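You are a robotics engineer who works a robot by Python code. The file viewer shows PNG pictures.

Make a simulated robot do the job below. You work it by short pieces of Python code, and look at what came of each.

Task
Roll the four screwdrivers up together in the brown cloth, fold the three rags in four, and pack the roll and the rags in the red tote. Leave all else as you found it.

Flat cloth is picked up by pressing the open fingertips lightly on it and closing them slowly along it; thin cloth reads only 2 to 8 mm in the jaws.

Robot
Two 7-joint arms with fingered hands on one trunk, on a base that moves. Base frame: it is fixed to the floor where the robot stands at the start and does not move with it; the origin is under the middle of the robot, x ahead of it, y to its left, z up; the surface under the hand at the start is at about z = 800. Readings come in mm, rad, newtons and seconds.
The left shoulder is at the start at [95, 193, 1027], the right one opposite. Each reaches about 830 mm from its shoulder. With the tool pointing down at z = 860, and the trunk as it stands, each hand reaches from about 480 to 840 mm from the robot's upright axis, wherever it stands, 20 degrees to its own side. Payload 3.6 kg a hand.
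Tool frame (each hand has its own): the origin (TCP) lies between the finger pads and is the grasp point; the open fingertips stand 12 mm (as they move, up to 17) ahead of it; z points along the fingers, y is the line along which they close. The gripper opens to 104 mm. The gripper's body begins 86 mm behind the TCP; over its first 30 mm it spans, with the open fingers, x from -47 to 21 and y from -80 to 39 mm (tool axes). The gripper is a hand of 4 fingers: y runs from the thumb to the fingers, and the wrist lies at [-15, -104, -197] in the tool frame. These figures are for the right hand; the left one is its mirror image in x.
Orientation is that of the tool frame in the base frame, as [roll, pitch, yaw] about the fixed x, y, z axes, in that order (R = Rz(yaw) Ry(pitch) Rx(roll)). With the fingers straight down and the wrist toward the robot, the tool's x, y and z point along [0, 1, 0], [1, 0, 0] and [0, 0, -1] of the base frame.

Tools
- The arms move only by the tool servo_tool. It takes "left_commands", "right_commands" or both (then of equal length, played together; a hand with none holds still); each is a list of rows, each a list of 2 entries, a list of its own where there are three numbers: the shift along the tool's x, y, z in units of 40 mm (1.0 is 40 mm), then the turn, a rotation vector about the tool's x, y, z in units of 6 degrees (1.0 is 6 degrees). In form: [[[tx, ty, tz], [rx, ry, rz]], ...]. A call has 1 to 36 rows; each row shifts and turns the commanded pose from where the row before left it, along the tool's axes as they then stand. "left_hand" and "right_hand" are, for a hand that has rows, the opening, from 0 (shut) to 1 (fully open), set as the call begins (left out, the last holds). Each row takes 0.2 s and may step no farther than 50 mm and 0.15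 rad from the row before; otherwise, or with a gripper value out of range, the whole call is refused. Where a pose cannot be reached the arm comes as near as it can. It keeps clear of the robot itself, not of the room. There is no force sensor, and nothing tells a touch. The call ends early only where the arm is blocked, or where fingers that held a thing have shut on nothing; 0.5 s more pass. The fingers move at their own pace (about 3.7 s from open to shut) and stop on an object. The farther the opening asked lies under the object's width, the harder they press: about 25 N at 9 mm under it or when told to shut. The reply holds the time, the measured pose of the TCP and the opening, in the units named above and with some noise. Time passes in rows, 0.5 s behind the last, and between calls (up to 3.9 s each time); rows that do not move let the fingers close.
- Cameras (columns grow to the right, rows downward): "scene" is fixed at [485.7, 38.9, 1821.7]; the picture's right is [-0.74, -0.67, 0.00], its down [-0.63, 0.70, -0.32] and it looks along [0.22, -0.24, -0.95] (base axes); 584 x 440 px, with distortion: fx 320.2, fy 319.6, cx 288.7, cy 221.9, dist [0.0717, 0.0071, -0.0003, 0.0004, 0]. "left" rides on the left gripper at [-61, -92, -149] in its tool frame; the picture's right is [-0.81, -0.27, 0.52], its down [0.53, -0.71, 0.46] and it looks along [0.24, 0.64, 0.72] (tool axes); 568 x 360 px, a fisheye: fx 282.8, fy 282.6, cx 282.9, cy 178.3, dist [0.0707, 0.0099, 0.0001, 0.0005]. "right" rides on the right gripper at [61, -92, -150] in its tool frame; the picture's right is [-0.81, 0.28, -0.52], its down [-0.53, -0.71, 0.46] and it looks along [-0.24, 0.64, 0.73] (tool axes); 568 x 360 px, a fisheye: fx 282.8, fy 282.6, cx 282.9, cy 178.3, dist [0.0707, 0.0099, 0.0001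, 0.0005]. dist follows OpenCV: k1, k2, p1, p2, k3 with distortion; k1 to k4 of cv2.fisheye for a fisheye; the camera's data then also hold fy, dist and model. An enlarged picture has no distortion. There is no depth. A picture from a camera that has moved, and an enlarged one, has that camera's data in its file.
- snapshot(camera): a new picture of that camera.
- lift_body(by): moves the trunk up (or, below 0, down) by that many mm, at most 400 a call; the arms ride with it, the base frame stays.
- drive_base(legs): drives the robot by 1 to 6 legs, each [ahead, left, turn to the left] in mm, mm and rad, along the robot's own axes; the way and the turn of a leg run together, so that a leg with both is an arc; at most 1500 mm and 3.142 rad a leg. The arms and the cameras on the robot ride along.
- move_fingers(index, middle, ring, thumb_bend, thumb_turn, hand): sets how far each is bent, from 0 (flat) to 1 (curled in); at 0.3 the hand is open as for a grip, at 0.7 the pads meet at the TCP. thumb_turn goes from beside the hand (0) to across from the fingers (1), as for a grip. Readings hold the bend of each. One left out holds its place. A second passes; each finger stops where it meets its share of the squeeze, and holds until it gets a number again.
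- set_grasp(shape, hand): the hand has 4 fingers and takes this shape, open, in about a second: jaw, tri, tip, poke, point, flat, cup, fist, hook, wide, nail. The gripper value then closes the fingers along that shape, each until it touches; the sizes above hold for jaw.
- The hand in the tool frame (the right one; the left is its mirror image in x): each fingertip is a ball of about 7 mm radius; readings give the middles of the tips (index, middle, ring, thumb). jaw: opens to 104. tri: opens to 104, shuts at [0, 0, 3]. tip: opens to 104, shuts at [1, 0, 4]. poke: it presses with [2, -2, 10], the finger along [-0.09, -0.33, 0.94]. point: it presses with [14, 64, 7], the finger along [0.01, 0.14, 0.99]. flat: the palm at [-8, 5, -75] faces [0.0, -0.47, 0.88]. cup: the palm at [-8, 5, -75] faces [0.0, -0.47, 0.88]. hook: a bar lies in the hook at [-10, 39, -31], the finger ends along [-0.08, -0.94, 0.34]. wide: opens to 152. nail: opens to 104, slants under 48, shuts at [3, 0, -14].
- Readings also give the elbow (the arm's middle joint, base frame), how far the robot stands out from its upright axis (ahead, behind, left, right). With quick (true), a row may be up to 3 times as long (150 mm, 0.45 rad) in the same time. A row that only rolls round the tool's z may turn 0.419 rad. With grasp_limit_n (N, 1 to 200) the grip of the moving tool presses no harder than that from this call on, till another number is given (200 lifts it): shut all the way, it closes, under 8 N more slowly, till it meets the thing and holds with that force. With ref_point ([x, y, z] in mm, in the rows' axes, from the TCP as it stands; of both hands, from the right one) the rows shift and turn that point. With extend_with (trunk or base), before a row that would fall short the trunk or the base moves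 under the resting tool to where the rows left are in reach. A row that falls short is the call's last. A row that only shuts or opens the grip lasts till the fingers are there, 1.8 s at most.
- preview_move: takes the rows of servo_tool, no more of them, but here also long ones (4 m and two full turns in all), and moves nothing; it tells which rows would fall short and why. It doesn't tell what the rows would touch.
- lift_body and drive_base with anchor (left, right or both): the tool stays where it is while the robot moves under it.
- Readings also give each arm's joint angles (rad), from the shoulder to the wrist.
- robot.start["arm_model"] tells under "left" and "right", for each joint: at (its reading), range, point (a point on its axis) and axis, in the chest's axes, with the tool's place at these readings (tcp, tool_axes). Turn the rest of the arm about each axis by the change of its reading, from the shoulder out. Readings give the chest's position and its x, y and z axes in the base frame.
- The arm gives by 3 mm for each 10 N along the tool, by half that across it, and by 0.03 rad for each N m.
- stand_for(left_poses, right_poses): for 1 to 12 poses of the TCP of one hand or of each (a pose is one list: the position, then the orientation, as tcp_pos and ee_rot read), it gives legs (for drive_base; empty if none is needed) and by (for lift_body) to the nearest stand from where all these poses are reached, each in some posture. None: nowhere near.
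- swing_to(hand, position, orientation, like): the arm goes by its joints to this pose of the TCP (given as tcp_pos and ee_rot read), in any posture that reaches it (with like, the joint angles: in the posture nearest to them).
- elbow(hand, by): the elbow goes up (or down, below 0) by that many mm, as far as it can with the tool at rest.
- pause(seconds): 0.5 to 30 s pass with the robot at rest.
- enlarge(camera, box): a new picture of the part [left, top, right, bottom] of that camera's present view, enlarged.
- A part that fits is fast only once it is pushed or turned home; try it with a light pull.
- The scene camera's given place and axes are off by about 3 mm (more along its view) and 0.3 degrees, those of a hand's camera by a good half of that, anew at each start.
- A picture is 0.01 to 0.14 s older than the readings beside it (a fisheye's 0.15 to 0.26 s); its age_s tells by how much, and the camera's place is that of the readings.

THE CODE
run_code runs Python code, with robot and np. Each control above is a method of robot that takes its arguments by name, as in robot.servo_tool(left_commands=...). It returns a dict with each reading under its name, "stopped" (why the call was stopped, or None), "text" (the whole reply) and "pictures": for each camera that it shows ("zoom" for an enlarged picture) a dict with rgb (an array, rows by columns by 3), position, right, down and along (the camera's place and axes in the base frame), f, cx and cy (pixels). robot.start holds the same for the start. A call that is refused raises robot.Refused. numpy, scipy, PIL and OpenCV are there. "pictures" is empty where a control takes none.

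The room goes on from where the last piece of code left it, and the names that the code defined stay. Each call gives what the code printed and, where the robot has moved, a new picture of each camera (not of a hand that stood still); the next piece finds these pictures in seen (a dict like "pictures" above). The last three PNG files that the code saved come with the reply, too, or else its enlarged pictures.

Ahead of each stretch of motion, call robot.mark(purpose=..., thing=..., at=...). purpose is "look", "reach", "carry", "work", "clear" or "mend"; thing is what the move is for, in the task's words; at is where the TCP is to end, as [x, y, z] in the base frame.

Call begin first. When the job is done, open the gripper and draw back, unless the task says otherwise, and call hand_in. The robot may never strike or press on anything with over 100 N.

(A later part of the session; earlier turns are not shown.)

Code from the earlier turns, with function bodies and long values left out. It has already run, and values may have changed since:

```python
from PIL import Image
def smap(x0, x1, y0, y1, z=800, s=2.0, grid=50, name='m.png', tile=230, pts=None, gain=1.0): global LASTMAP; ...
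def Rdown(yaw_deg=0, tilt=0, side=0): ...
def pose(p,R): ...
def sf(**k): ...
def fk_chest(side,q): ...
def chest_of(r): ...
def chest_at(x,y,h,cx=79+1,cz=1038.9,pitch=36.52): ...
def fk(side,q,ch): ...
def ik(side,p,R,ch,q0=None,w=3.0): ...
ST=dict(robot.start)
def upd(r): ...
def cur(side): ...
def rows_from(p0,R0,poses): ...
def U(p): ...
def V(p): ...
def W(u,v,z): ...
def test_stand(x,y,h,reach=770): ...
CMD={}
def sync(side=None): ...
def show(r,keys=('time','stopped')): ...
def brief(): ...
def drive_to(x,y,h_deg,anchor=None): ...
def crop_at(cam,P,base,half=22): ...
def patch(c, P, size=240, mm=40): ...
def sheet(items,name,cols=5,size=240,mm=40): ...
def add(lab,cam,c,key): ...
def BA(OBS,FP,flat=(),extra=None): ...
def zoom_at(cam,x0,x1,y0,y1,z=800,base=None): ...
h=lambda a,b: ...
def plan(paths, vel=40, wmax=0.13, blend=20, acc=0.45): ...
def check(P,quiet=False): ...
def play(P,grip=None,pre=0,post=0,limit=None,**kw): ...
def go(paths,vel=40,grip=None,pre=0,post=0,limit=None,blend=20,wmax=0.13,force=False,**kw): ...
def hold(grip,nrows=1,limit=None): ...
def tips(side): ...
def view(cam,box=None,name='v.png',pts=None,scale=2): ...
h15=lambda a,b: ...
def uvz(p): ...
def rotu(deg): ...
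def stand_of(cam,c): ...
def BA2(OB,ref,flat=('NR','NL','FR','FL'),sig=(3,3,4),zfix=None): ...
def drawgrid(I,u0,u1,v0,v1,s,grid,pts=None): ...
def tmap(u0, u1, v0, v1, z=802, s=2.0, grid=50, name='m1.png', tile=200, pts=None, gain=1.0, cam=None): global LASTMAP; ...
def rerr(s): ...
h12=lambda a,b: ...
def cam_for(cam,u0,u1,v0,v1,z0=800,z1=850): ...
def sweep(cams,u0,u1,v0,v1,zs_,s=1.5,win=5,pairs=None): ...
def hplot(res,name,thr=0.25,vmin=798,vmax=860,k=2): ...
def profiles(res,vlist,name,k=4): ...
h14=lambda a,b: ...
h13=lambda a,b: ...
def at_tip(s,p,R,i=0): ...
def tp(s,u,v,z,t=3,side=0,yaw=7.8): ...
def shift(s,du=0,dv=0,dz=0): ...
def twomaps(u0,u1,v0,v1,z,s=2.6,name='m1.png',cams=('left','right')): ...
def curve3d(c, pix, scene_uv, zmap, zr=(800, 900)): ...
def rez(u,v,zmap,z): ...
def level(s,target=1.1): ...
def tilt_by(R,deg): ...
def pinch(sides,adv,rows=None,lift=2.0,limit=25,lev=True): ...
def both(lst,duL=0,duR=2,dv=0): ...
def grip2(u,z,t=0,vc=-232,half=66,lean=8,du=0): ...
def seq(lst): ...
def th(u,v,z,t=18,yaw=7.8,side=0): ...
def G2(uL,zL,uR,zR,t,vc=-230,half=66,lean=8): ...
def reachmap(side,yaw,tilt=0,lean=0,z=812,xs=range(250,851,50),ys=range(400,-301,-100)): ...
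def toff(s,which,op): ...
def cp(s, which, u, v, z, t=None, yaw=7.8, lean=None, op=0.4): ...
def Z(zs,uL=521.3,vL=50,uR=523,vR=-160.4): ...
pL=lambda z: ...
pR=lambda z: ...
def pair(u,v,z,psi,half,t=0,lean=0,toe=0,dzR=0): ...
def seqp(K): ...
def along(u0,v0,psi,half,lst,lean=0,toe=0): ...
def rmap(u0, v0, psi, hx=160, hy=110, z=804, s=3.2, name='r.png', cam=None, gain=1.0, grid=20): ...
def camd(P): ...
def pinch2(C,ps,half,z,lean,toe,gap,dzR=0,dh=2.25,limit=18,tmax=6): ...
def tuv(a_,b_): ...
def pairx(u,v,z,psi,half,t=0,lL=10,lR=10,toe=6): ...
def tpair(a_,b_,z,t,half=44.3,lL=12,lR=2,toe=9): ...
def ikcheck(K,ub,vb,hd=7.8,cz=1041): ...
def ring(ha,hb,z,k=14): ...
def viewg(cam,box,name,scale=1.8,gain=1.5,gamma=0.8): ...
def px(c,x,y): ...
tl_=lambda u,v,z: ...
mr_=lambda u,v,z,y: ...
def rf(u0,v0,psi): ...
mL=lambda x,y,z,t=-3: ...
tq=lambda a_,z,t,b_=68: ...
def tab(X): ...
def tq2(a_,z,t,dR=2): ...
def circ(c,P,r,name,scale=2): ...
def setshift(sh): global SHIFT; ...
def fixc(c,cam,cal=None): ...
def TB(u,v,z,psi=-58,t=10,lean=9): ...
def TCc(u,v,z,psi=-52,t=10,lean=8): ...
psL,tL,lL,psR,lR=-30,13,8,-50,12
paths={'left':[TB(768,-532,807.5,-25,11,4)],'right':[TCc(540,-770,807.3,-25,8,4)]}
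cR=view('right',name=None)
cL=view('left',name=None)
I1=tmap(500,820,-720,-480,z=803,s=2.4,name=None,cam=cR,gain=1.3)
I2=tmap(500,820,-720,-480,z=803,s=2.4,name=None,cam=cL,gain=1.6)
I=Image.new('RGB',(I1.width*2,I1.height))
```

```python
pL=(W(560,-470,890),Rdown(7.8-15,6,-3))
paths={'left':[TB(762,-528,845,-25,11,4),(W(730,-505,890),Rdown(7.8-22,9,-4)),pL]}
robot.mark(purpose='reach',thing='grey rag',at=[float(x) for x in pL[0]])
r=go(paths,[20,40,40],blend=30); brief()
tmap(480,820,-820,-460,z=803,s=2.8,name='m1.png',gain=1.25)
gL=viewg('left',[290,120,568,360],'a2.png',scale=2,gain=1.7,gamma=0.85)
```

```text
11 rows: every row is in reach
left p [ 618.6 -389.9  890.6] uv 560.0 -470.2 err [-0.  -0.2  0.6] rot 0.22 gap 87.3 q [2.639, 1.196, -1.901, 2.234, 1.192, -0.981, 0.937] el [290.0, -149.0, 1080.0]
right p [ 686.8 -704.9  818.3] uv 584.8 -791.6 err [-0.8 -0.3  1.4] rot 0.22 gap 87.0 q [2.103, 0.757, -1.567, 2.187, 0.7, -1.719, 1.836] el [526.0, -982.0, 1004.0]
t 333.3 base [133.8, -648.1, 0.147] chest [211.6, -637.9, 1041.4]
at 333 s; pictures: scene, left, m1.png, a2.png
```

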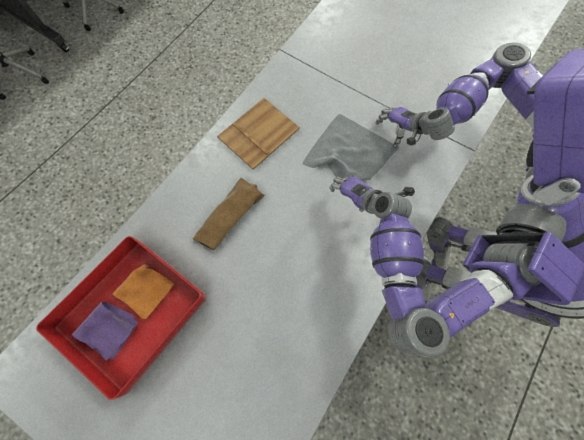

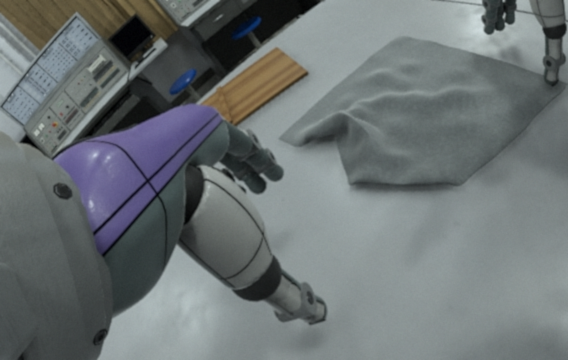

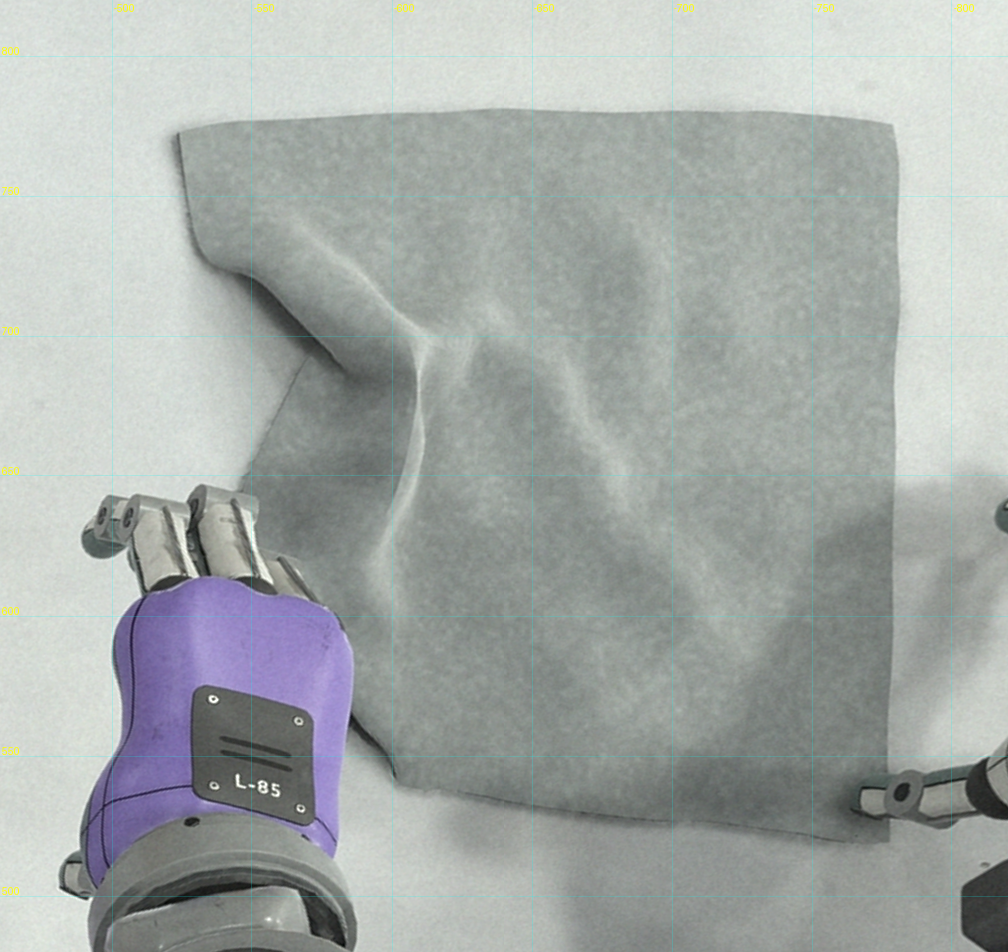

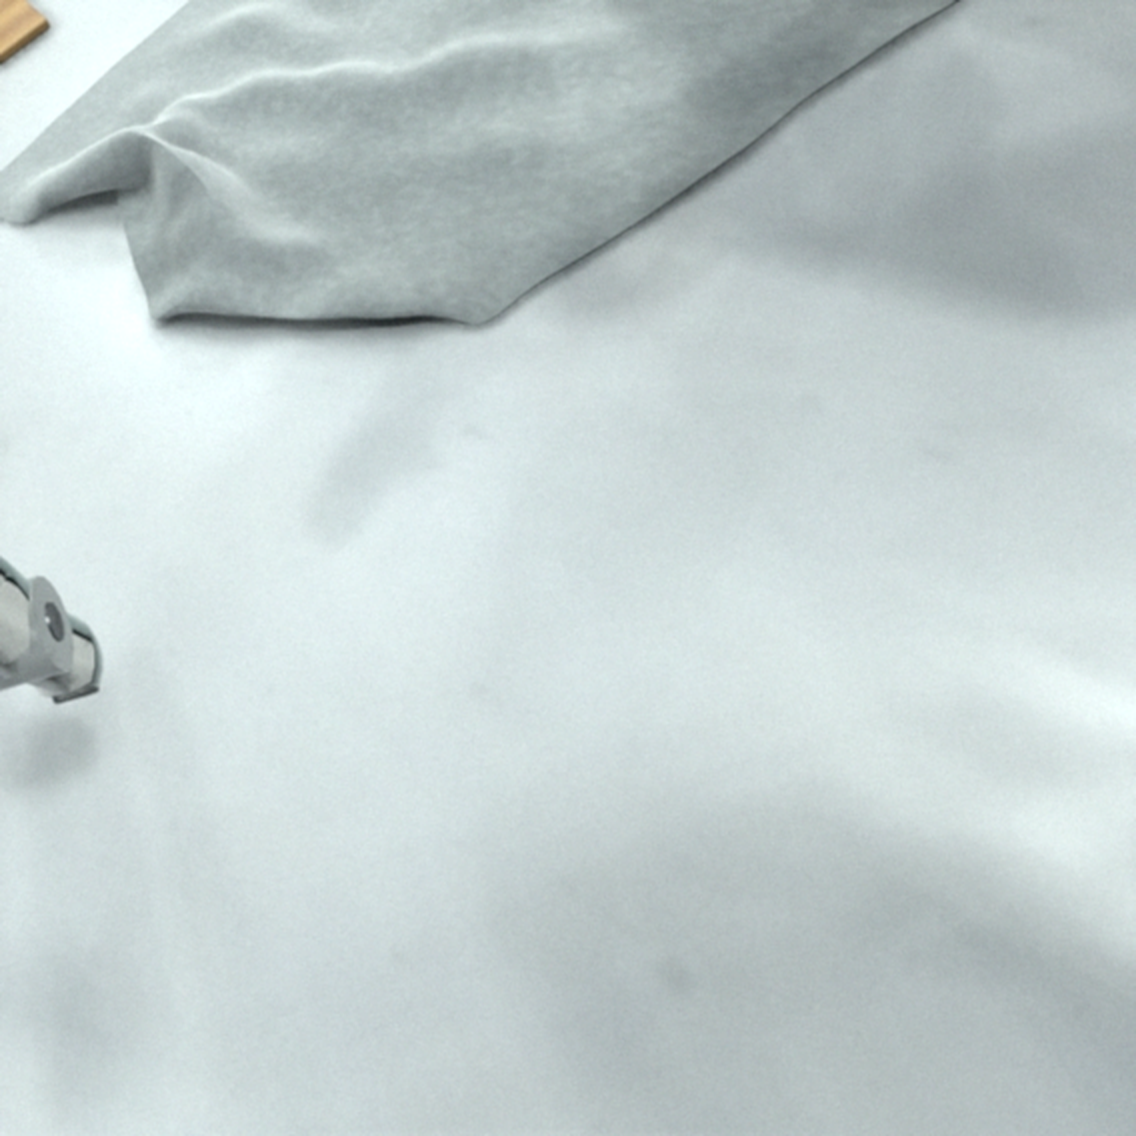

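```python
gL=viewg('left',[270,90,490,210],'a2.png',scale=2.2,gain=1.7,gamma=0.85)
tmap(500,800,-720,-480,z=803,s=3.4,name='m1.png',cam=gL,gain=1.7,grid=20)
```

```text
at 333 s; pictures: a2.png, m1.png
```

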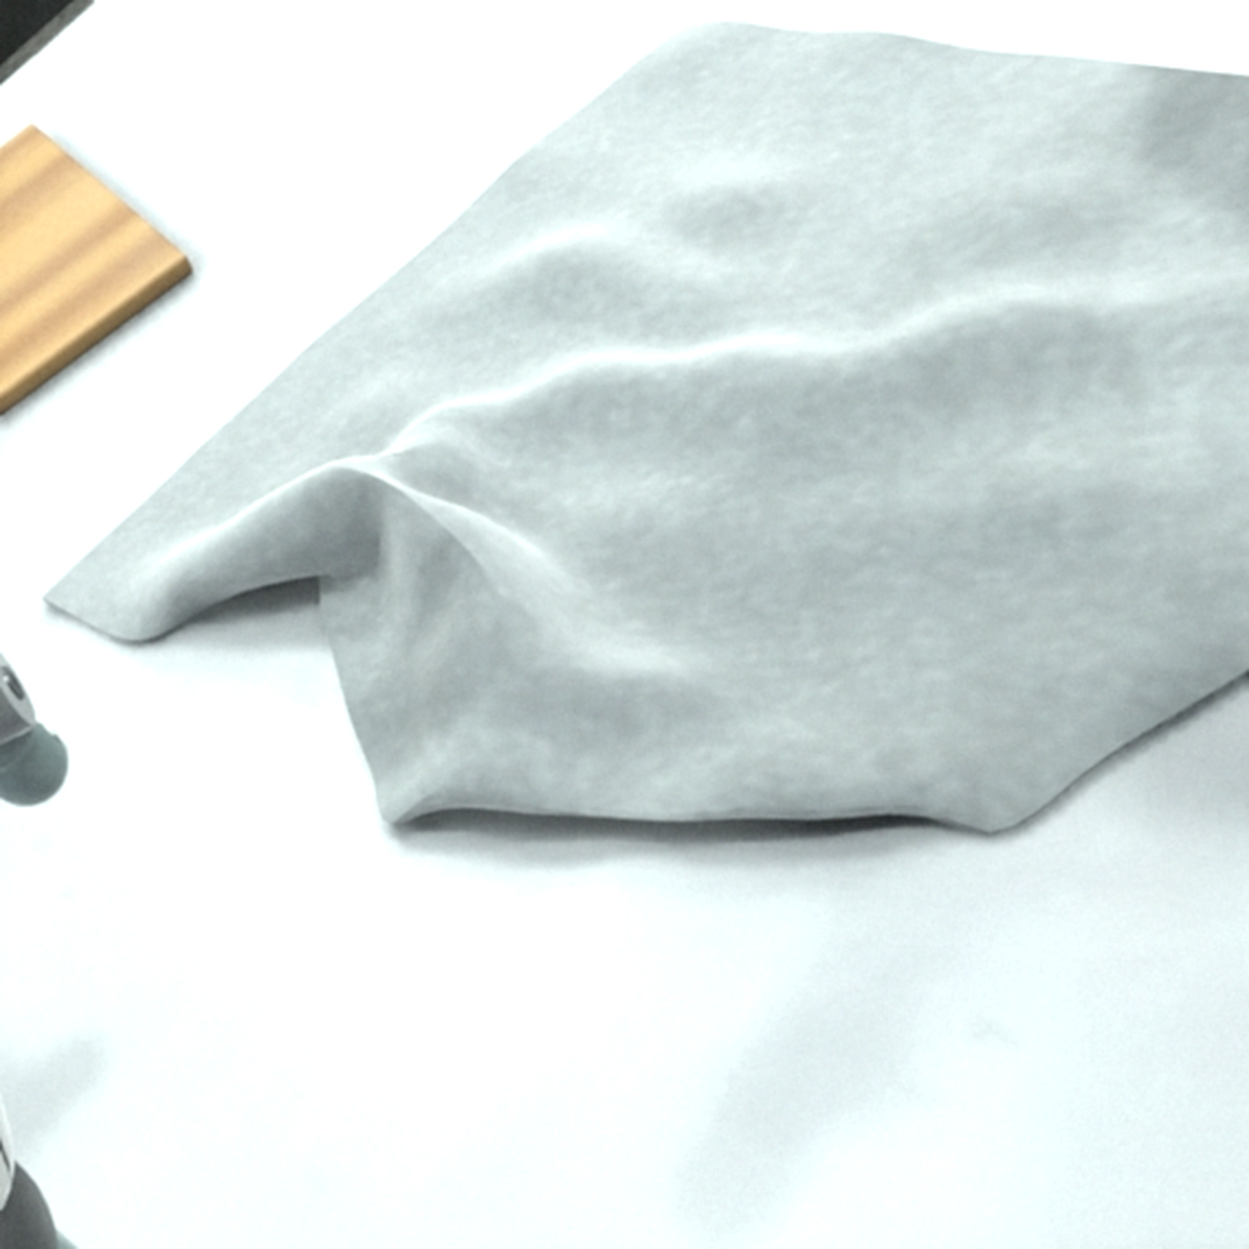

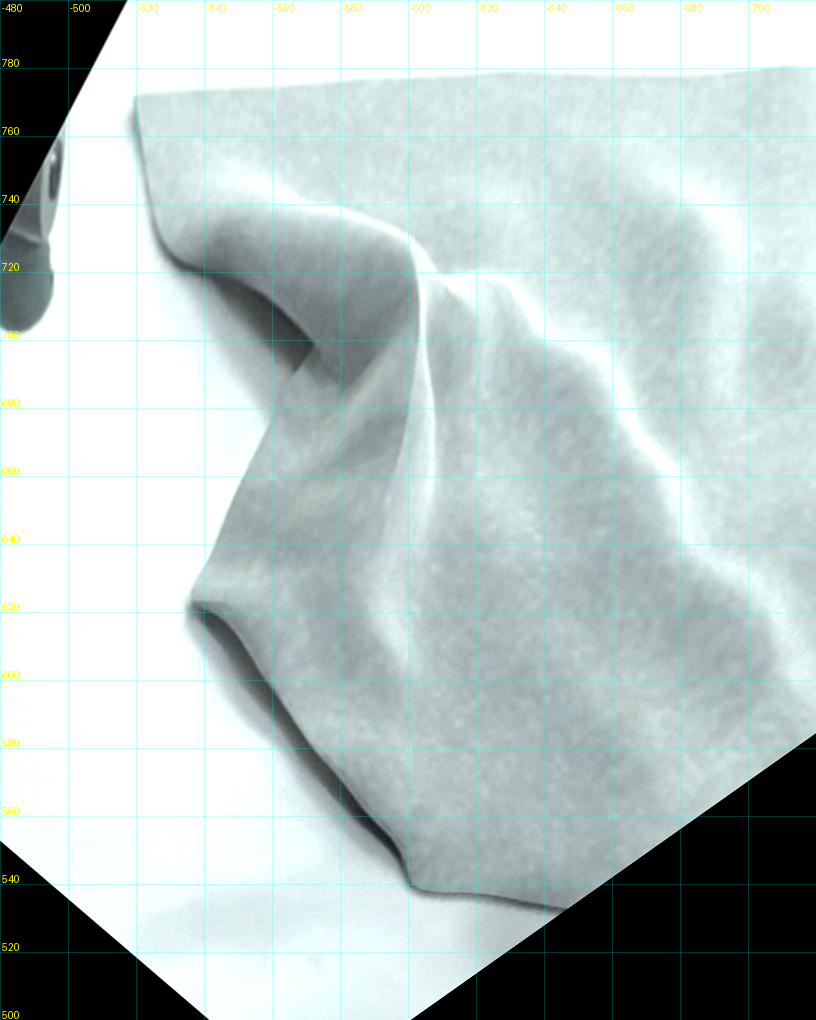

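```python
q0=(613,-557); q1=(584,-537)
paths={'left':[TB(q0[0]-4,q0[1]+6,838,-8,12,2),TB(*q0,826,-8,12,2),TB(*q0,808.8,-8,12,2)]}
robot.mark(purpose='reach',thing='grey rag',at=[float(x) for x in paths['left'][-1][0]])
P1=plan(paths,[40,20,10],blend=10); check(P1); r=play(P1)
print(uvz(tips('left')[3]),rerr('left'))
paths={'left':[TB(*q1,808.8,-5,12,2)]}
robot.mark(purpose='work',thing='grey rag',at=[float(x) for x in paths['left'][-1][0]])
r=go(paths,12); print(uvz(tips('left')[3]),rerr('left'))
tmap(480,820,-820,-460,z=803,s=2.8,name='m1.png',gain=1.25)
a2=view('left',name='a2.png')
```

```text
8 rows: every row is in reach
[ 612.  -556.4  809.6] ([0.12, -0.13, 0.09], [0.0, -1.0, 1.5])
4 rows: every row is in reach
[ 582.7 -538.9  810.2] ([0.16, 0.05, -0.2], [-0.3, -0.6, 1.6])
at 337 s; pictures: scene, left, m1.png, a2.png
```

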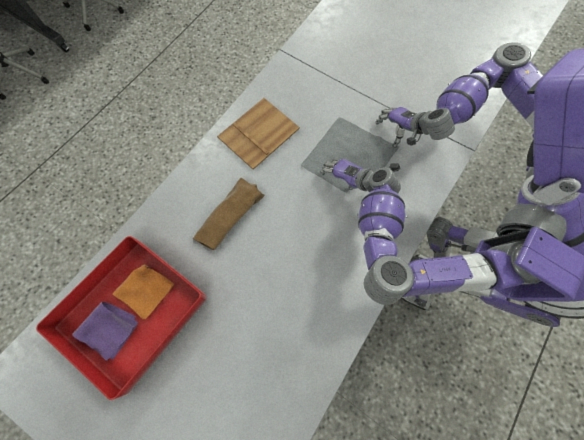

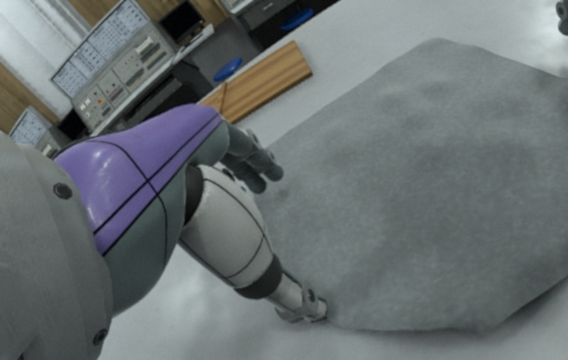

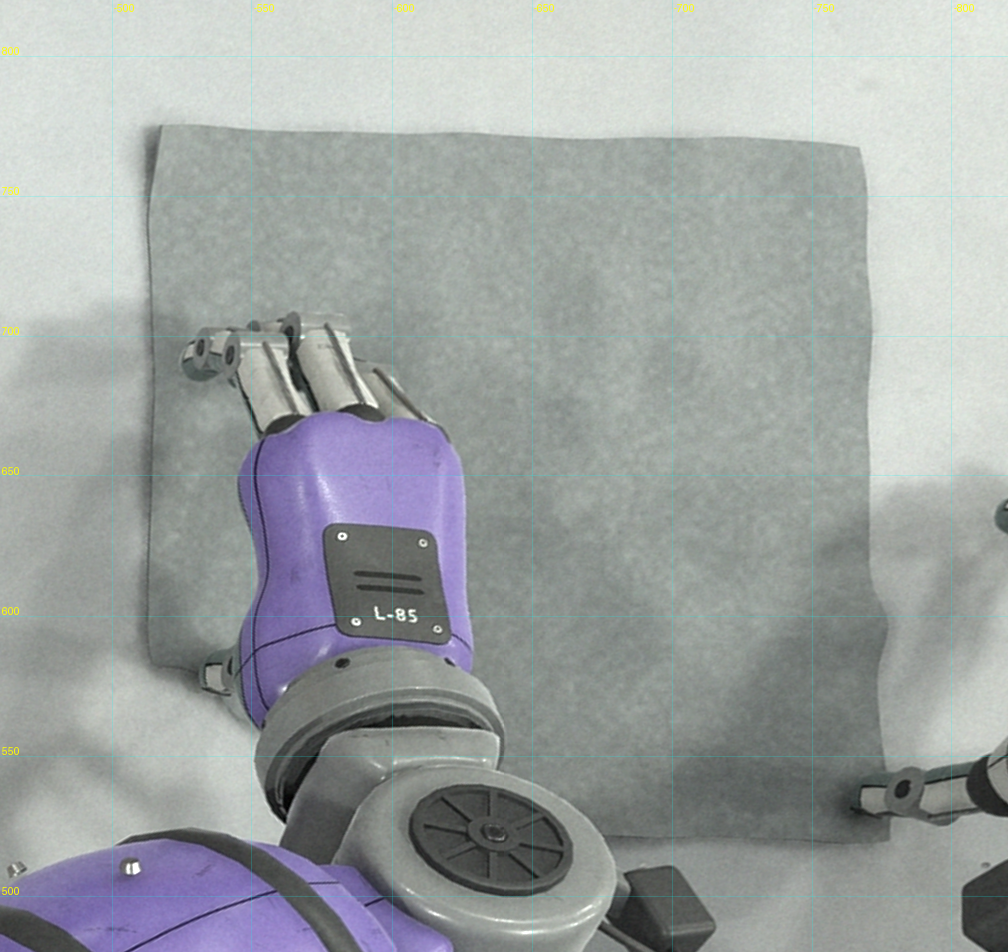

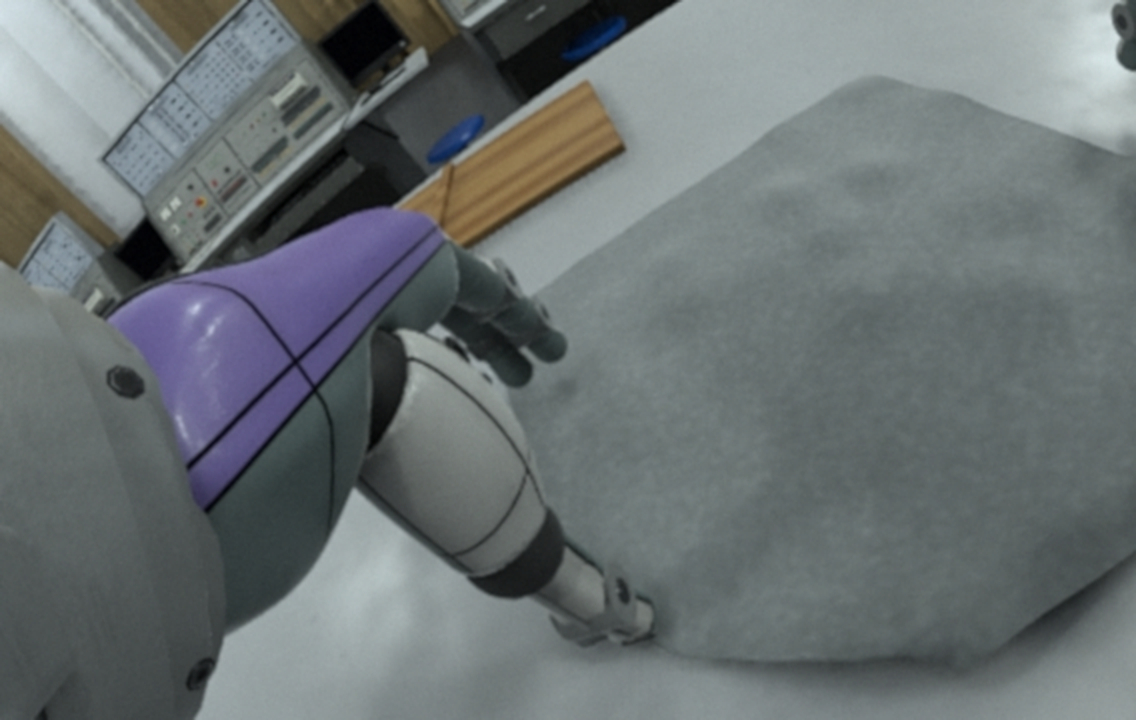

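```python
cR=view('right',name=None); cL=view('left',name=None)
tmap(500,800,-800,-490,z=802,s=3.2,name='m1.png',cam=cL,gain=1.6,grid=20)
tmap(500,800,-800,-490,z=802,s=3.2,name='m2.png',cam=cR,gain=1.3,grid=20)
tmap(500,800,-800,-490,z=802,s=3.2,name='m3.png',gain=1.3,grid=20)
```

```text
at 337 s; pictures: m1.png, m2.png, m3.png
```

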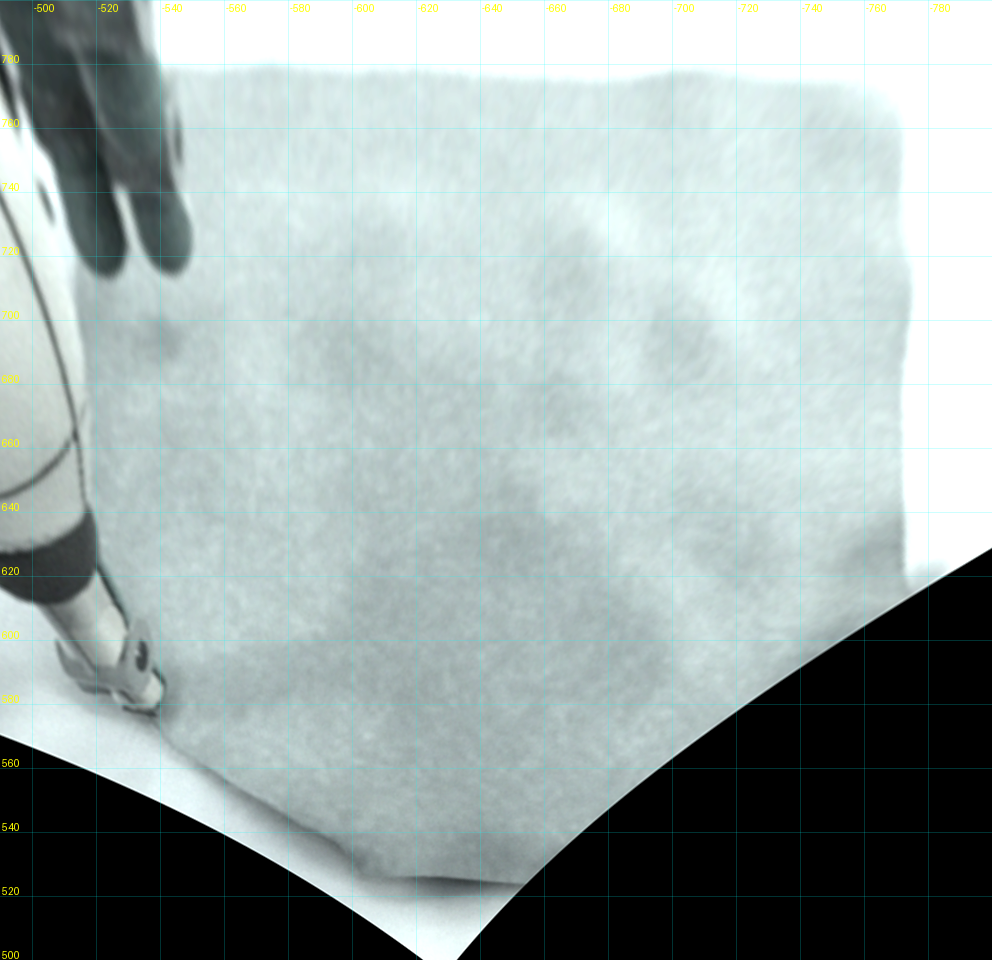

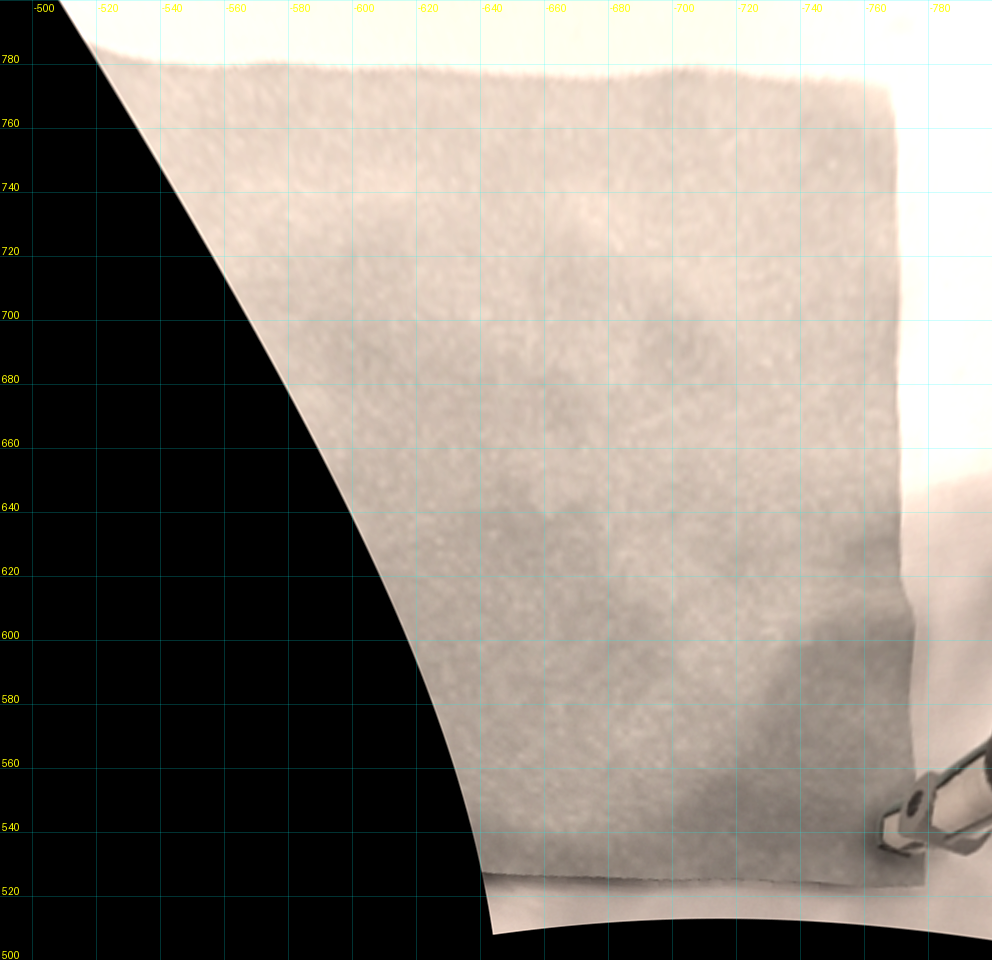

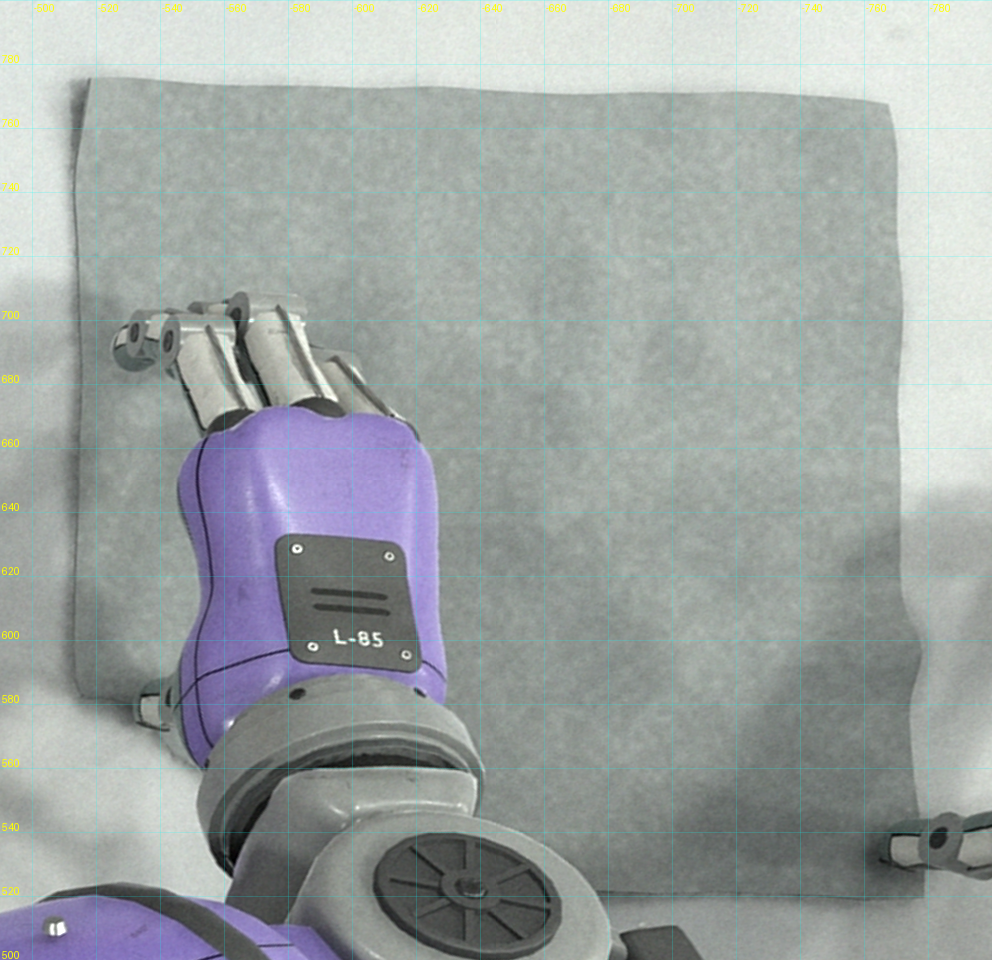

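```python
C1=(646,-642.5); ps1=-1.3; HF1=107.5
K=[{'left':TB(586,-539,826,-5,11,2),'right':TCc(545,-768,828,-23,8,4)},pair(C1[0]-2,C1[1],833,ps1,HF1,3),pair(*C1,822,ps1,HF1,0.6),pair(*C1,809.8,ps1,HF1,0.6)]
robot.mark(purpose='reach',thing='grey rag',at=[float(x) for x in K[-1]['right'][0]])
P=plan(seqp(K),[14,22,12,7],blend=8); check(P); print(len(P['left']))
P0={s:P[s][:2] for s in P}; P1={s:P[s][2:] for s in P}
print([uvz(p) for p,R in P['left']])
r=play(P0); r=play(P1,grip={'left':0.43,'right':0.43})
for s in('left','right'): print(s,[uvz(t_) for t_ in tips(s)],rerr(s),ST[s+'_finger_gap'],ST[s+'_fingertips'],'lev',level(s))
```

```text
8 rows: every row is in reach
8
[array([ 634.4, -542.1,  829.3]), array([ 636.1, -542.8,  837.6]), array([ 639.5, -540.3,  836.4]), array([ 642.9, -537.7,  834.7]), array([ 646.2, -535.3,  832.5]), array([ 648.1, -535. ,  822.6]), array([ 648.4, -535. ,  815.9]), array([ 648.4, -535. ,  809.8])]
left [array([ 678.4, -542.1,  809.5]), array([ 677.8, -525.8,  809.1]), array([ 680.3, -508.1,  812. ]), array([ 622.6, -534.5,  810.1])] ([-0.18, -0.29, -0.1], [0.9, -0.5, 2.7]) 43.2 [[-5.8, 29.2, 3.4], [10.5, 28.2, 3.7], [28.2, 30.4, 0.8], [0.6, -26.8, 2.0]] lev -0.10134160906101113
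right [array([ 674.5, -745.8,  809.3]), array([ 673.4, -761.8,  809.6]), array([ 673. , -778.4,  813. ]), array([ 613.7, -749.9,  810. ])] ([-0.18, 0.0, -0.27], [0.1, -0.4, 3.3]) 44.7 [[5.1, 30.7, 4.2], [-10.9, 29.9, 3.9], [-27.5, 29.9, 0.5], [0.0, -30.0, 2.7]] lev -0.40345217054428995
at 340 s; pictures: scene, right, left
```

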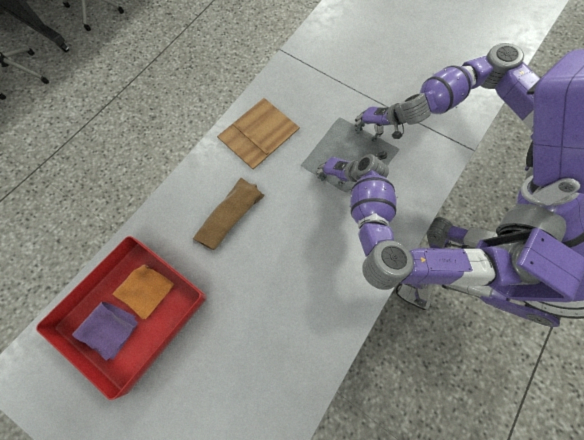

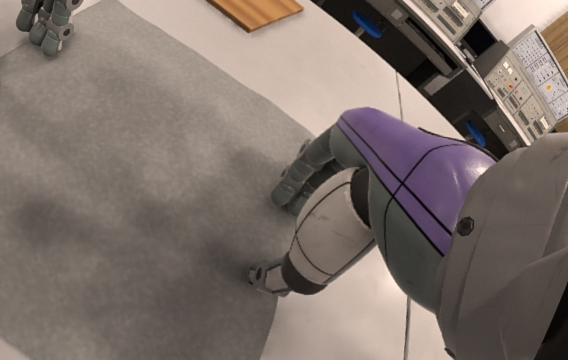

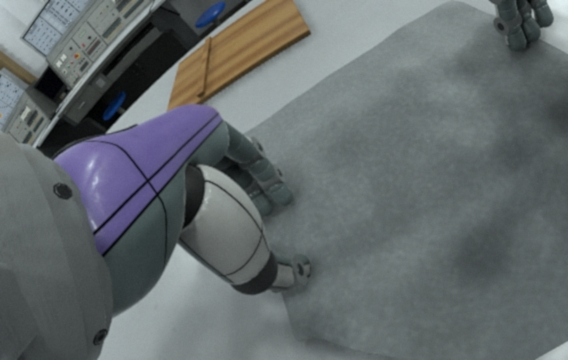

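```python
robot.mark(purpose='work',thing='grey rag',at=[float(x) for x in CMD['right'][0]])
r=pinch(['left','right'],0,limit=18,lev=False)
print(ST['left_finger_gap'],ST['right_finger_gap'])
a1=viewg('right',[120,100,360,340],'a1.png',scale=1.6,gain=1.4,gamma=0.85)
a2=viewg('left',[210,100,450,340],'a2.png',scale=1.6,gain=1.9,gamma=0.85)
tmap(500,800,-800,-490,z=802,s=3.0,name='m3.png',gain=1.3,grid=20)
```

```text
left bend [0.7, 0.71, 0.72, 0.7, 1.0] [[-4.4, 6.1, 4.1], [11.8, 1.3, 4.3], [28.7, -0.2, 0.3], [1.0, -8.8, 3.7]] ([-0.01, 0.11, 0.02], [0.7, -0.5, 1.8])
right bend [0.7, 0.71, 0.72, 0.7, 1.0] [[8.0, 3.2, 3.6], [-10.8, 0.4, 4.3], [-27.5, -0.1, 0.7], [0.5, -8.6, 2.1]] ([-0.29, 0.0, -0.22], [0.5, -0.2, 1.3])
0.0 0.0
at 345 s; pictures: scene, right, left, a1.png, a2.png, m3.png
```

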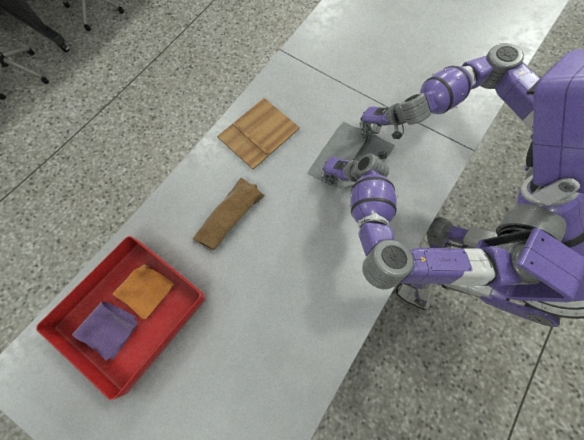

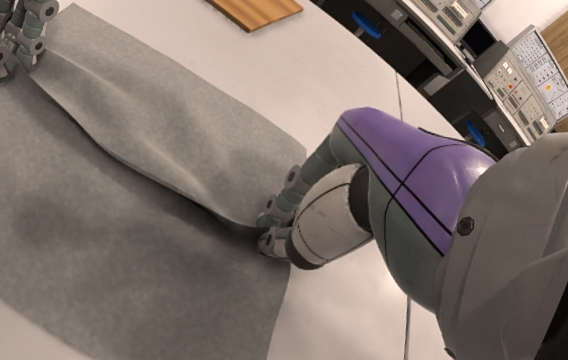

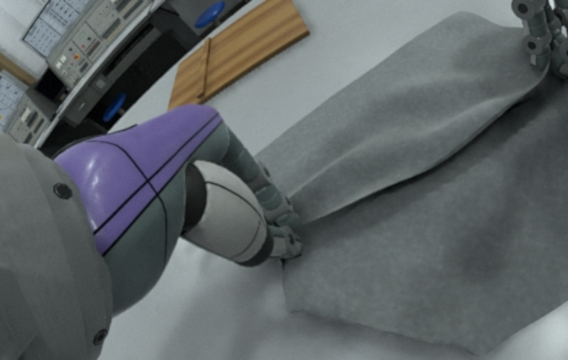

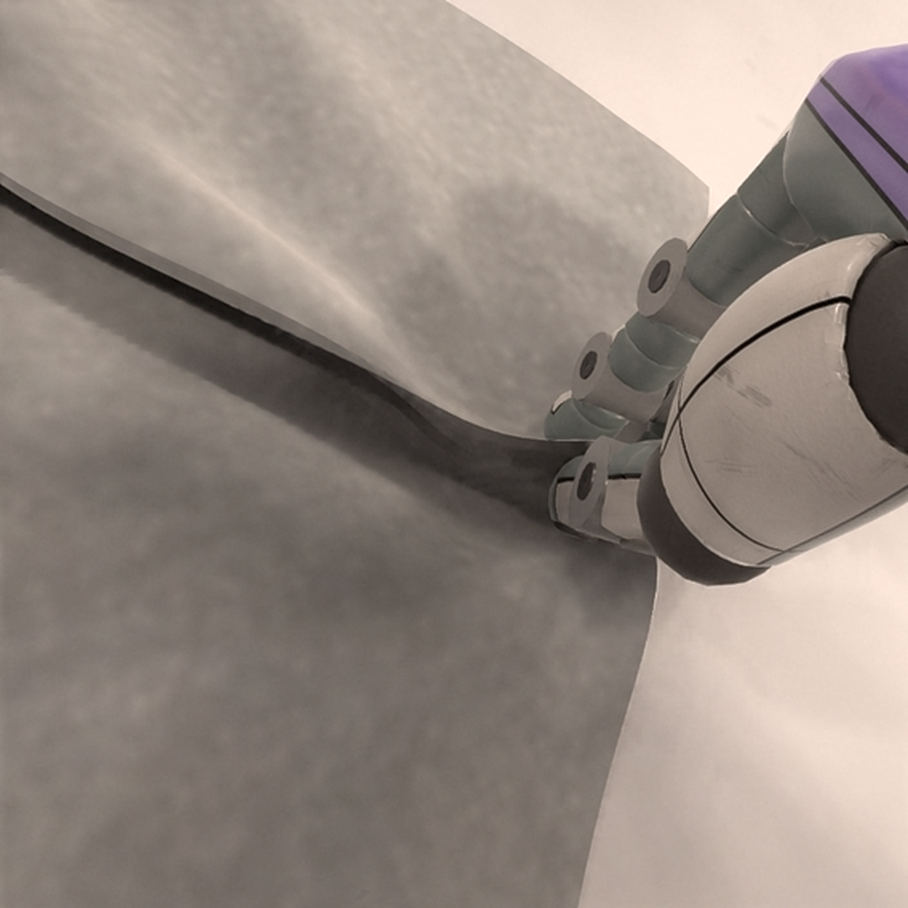

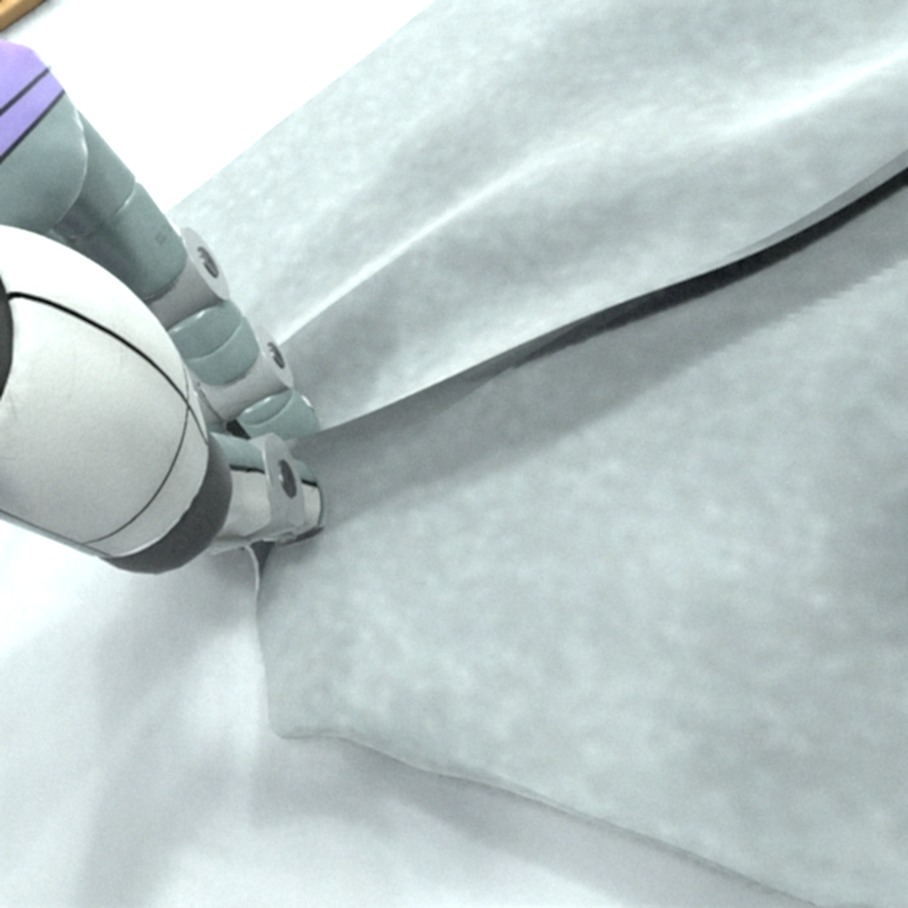

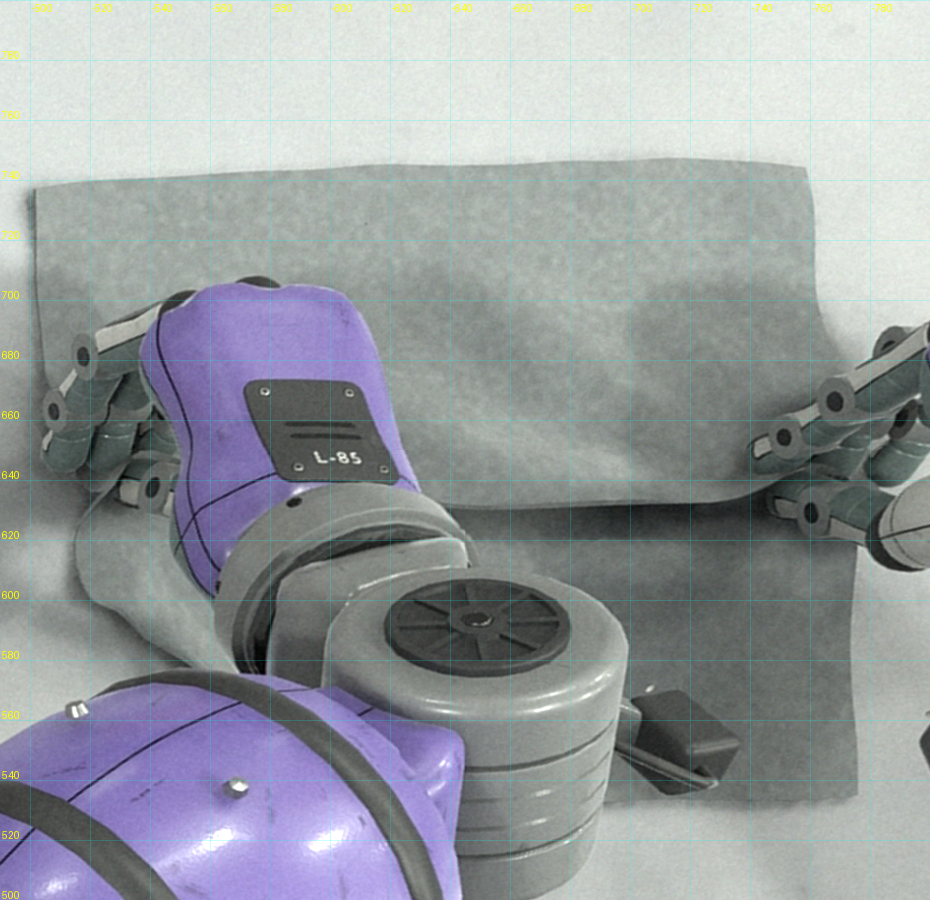

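```python
a1=viewg('right',[235,190,315,270],'a1.png',scale=1.6,gain=1.9,gamma=0.75)
a2=viewg('left',[255,190,335,270],'a2.png',scale=1.6,gain=2.3,gamma=0.8)
a3=viewg('right',[0,20,90,110],'a3.png',scale=1.6,gain=1.7,gamma=0.75)
```

```text
at 345 s; pictures: a1.png, a2.png, a3.png
```

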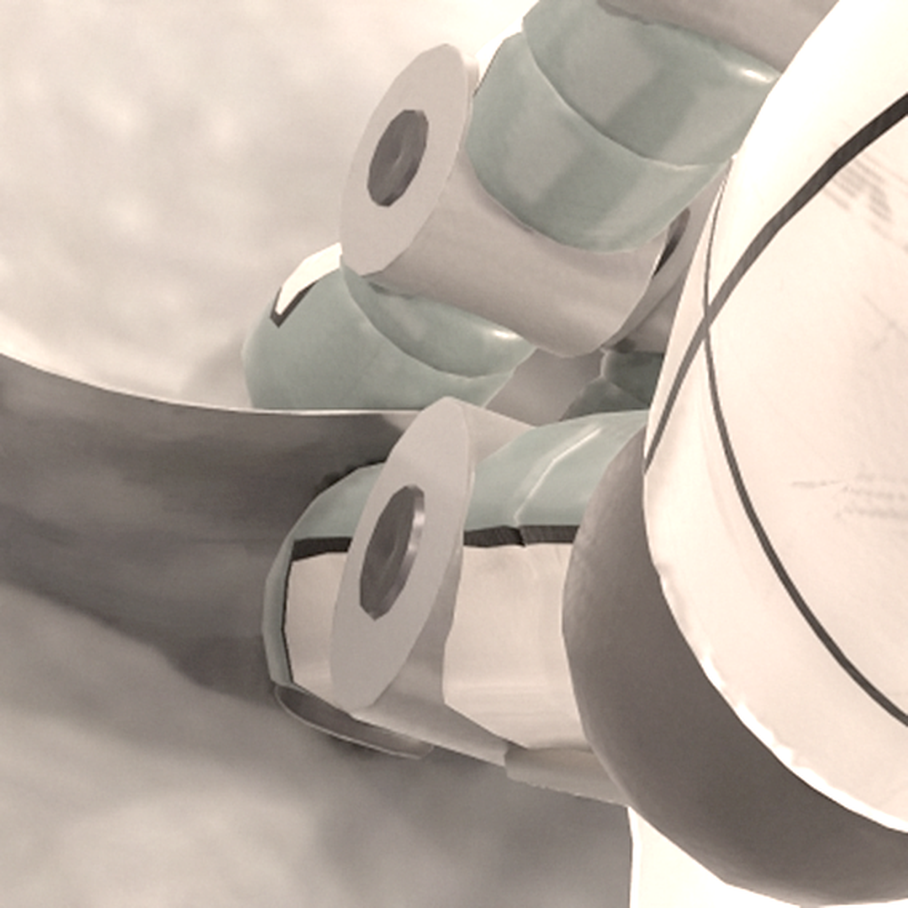

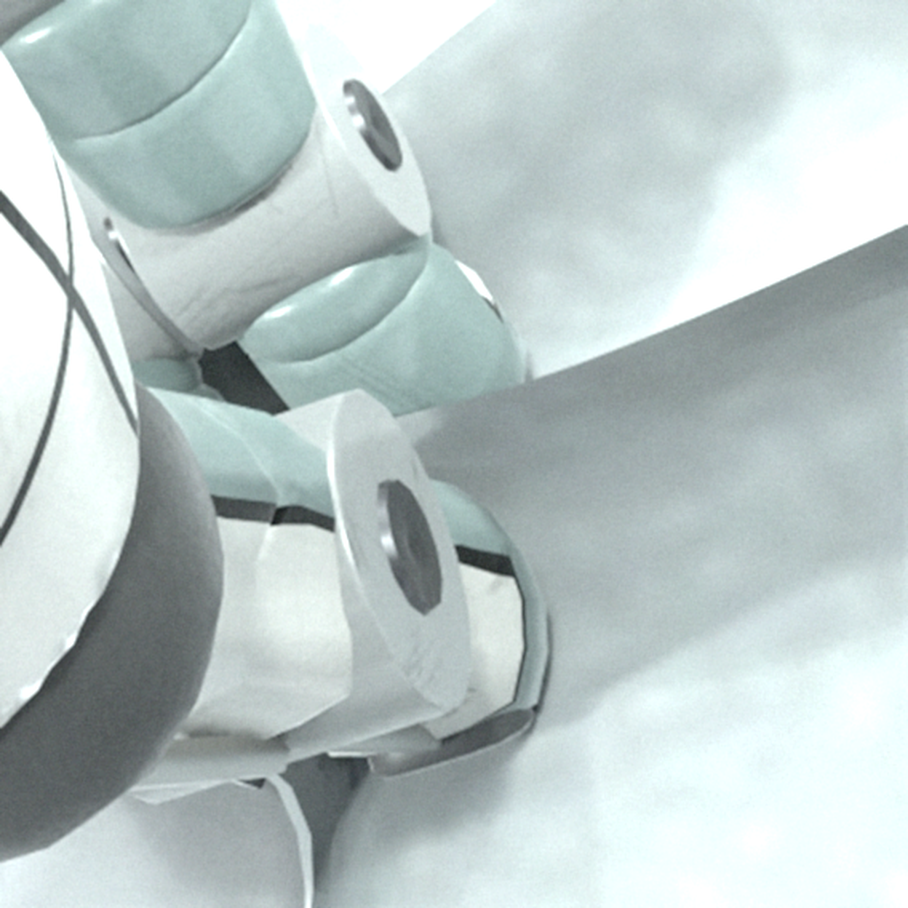

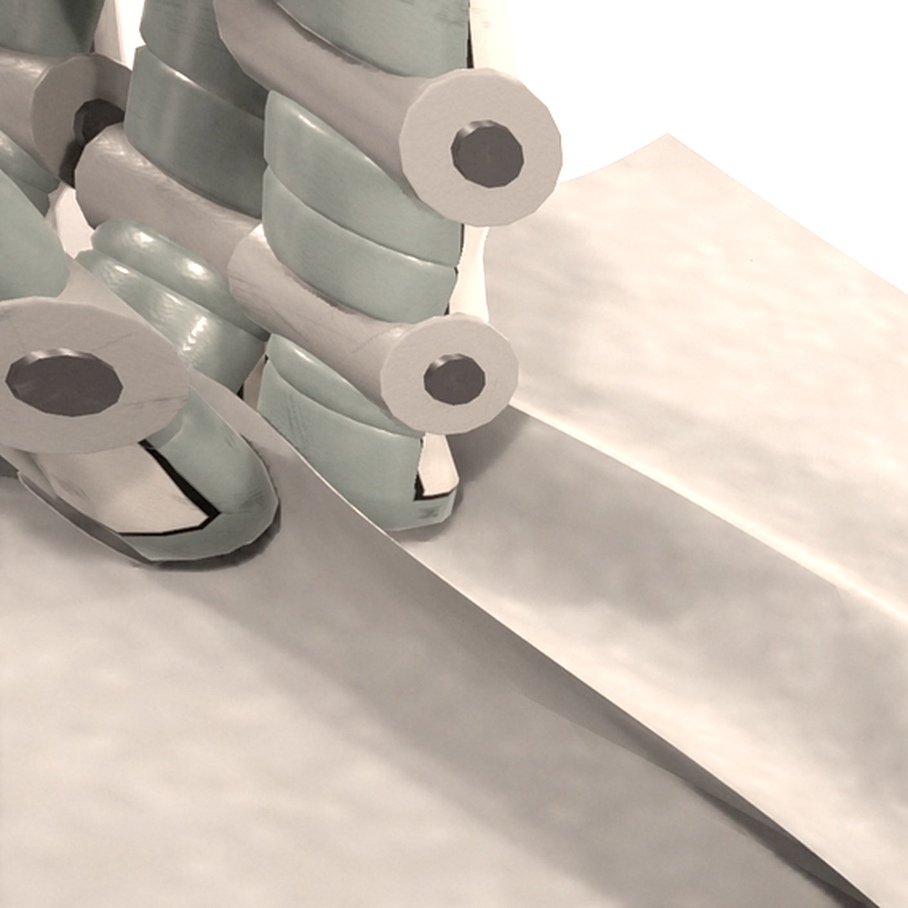

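```python
K=[pair(648,-642.5,828,ps1,HF1,0.6),pair(668,-638,868,3,HF1,0.6)]
robot.mark(purpose='work',thing='grey rag',at=[float(x) for x in pair(705,-610,938,45,HF1)['right'][0]])
r=go(seqp(K),[8,14],blend=10)
print(ST['left_finger_gap'],ST['right_finger_gap'])
a1=view('right',name='a1.png'); a2=view('left',name='a2.png'); a3=view('scene',[290,100,420,210],name='a3.png')
```

```text
6 rows: every row is in reach
0.0 0.0
at 346 s; pictures: scene, right, left, a1.png, a2.png, a3.png
```

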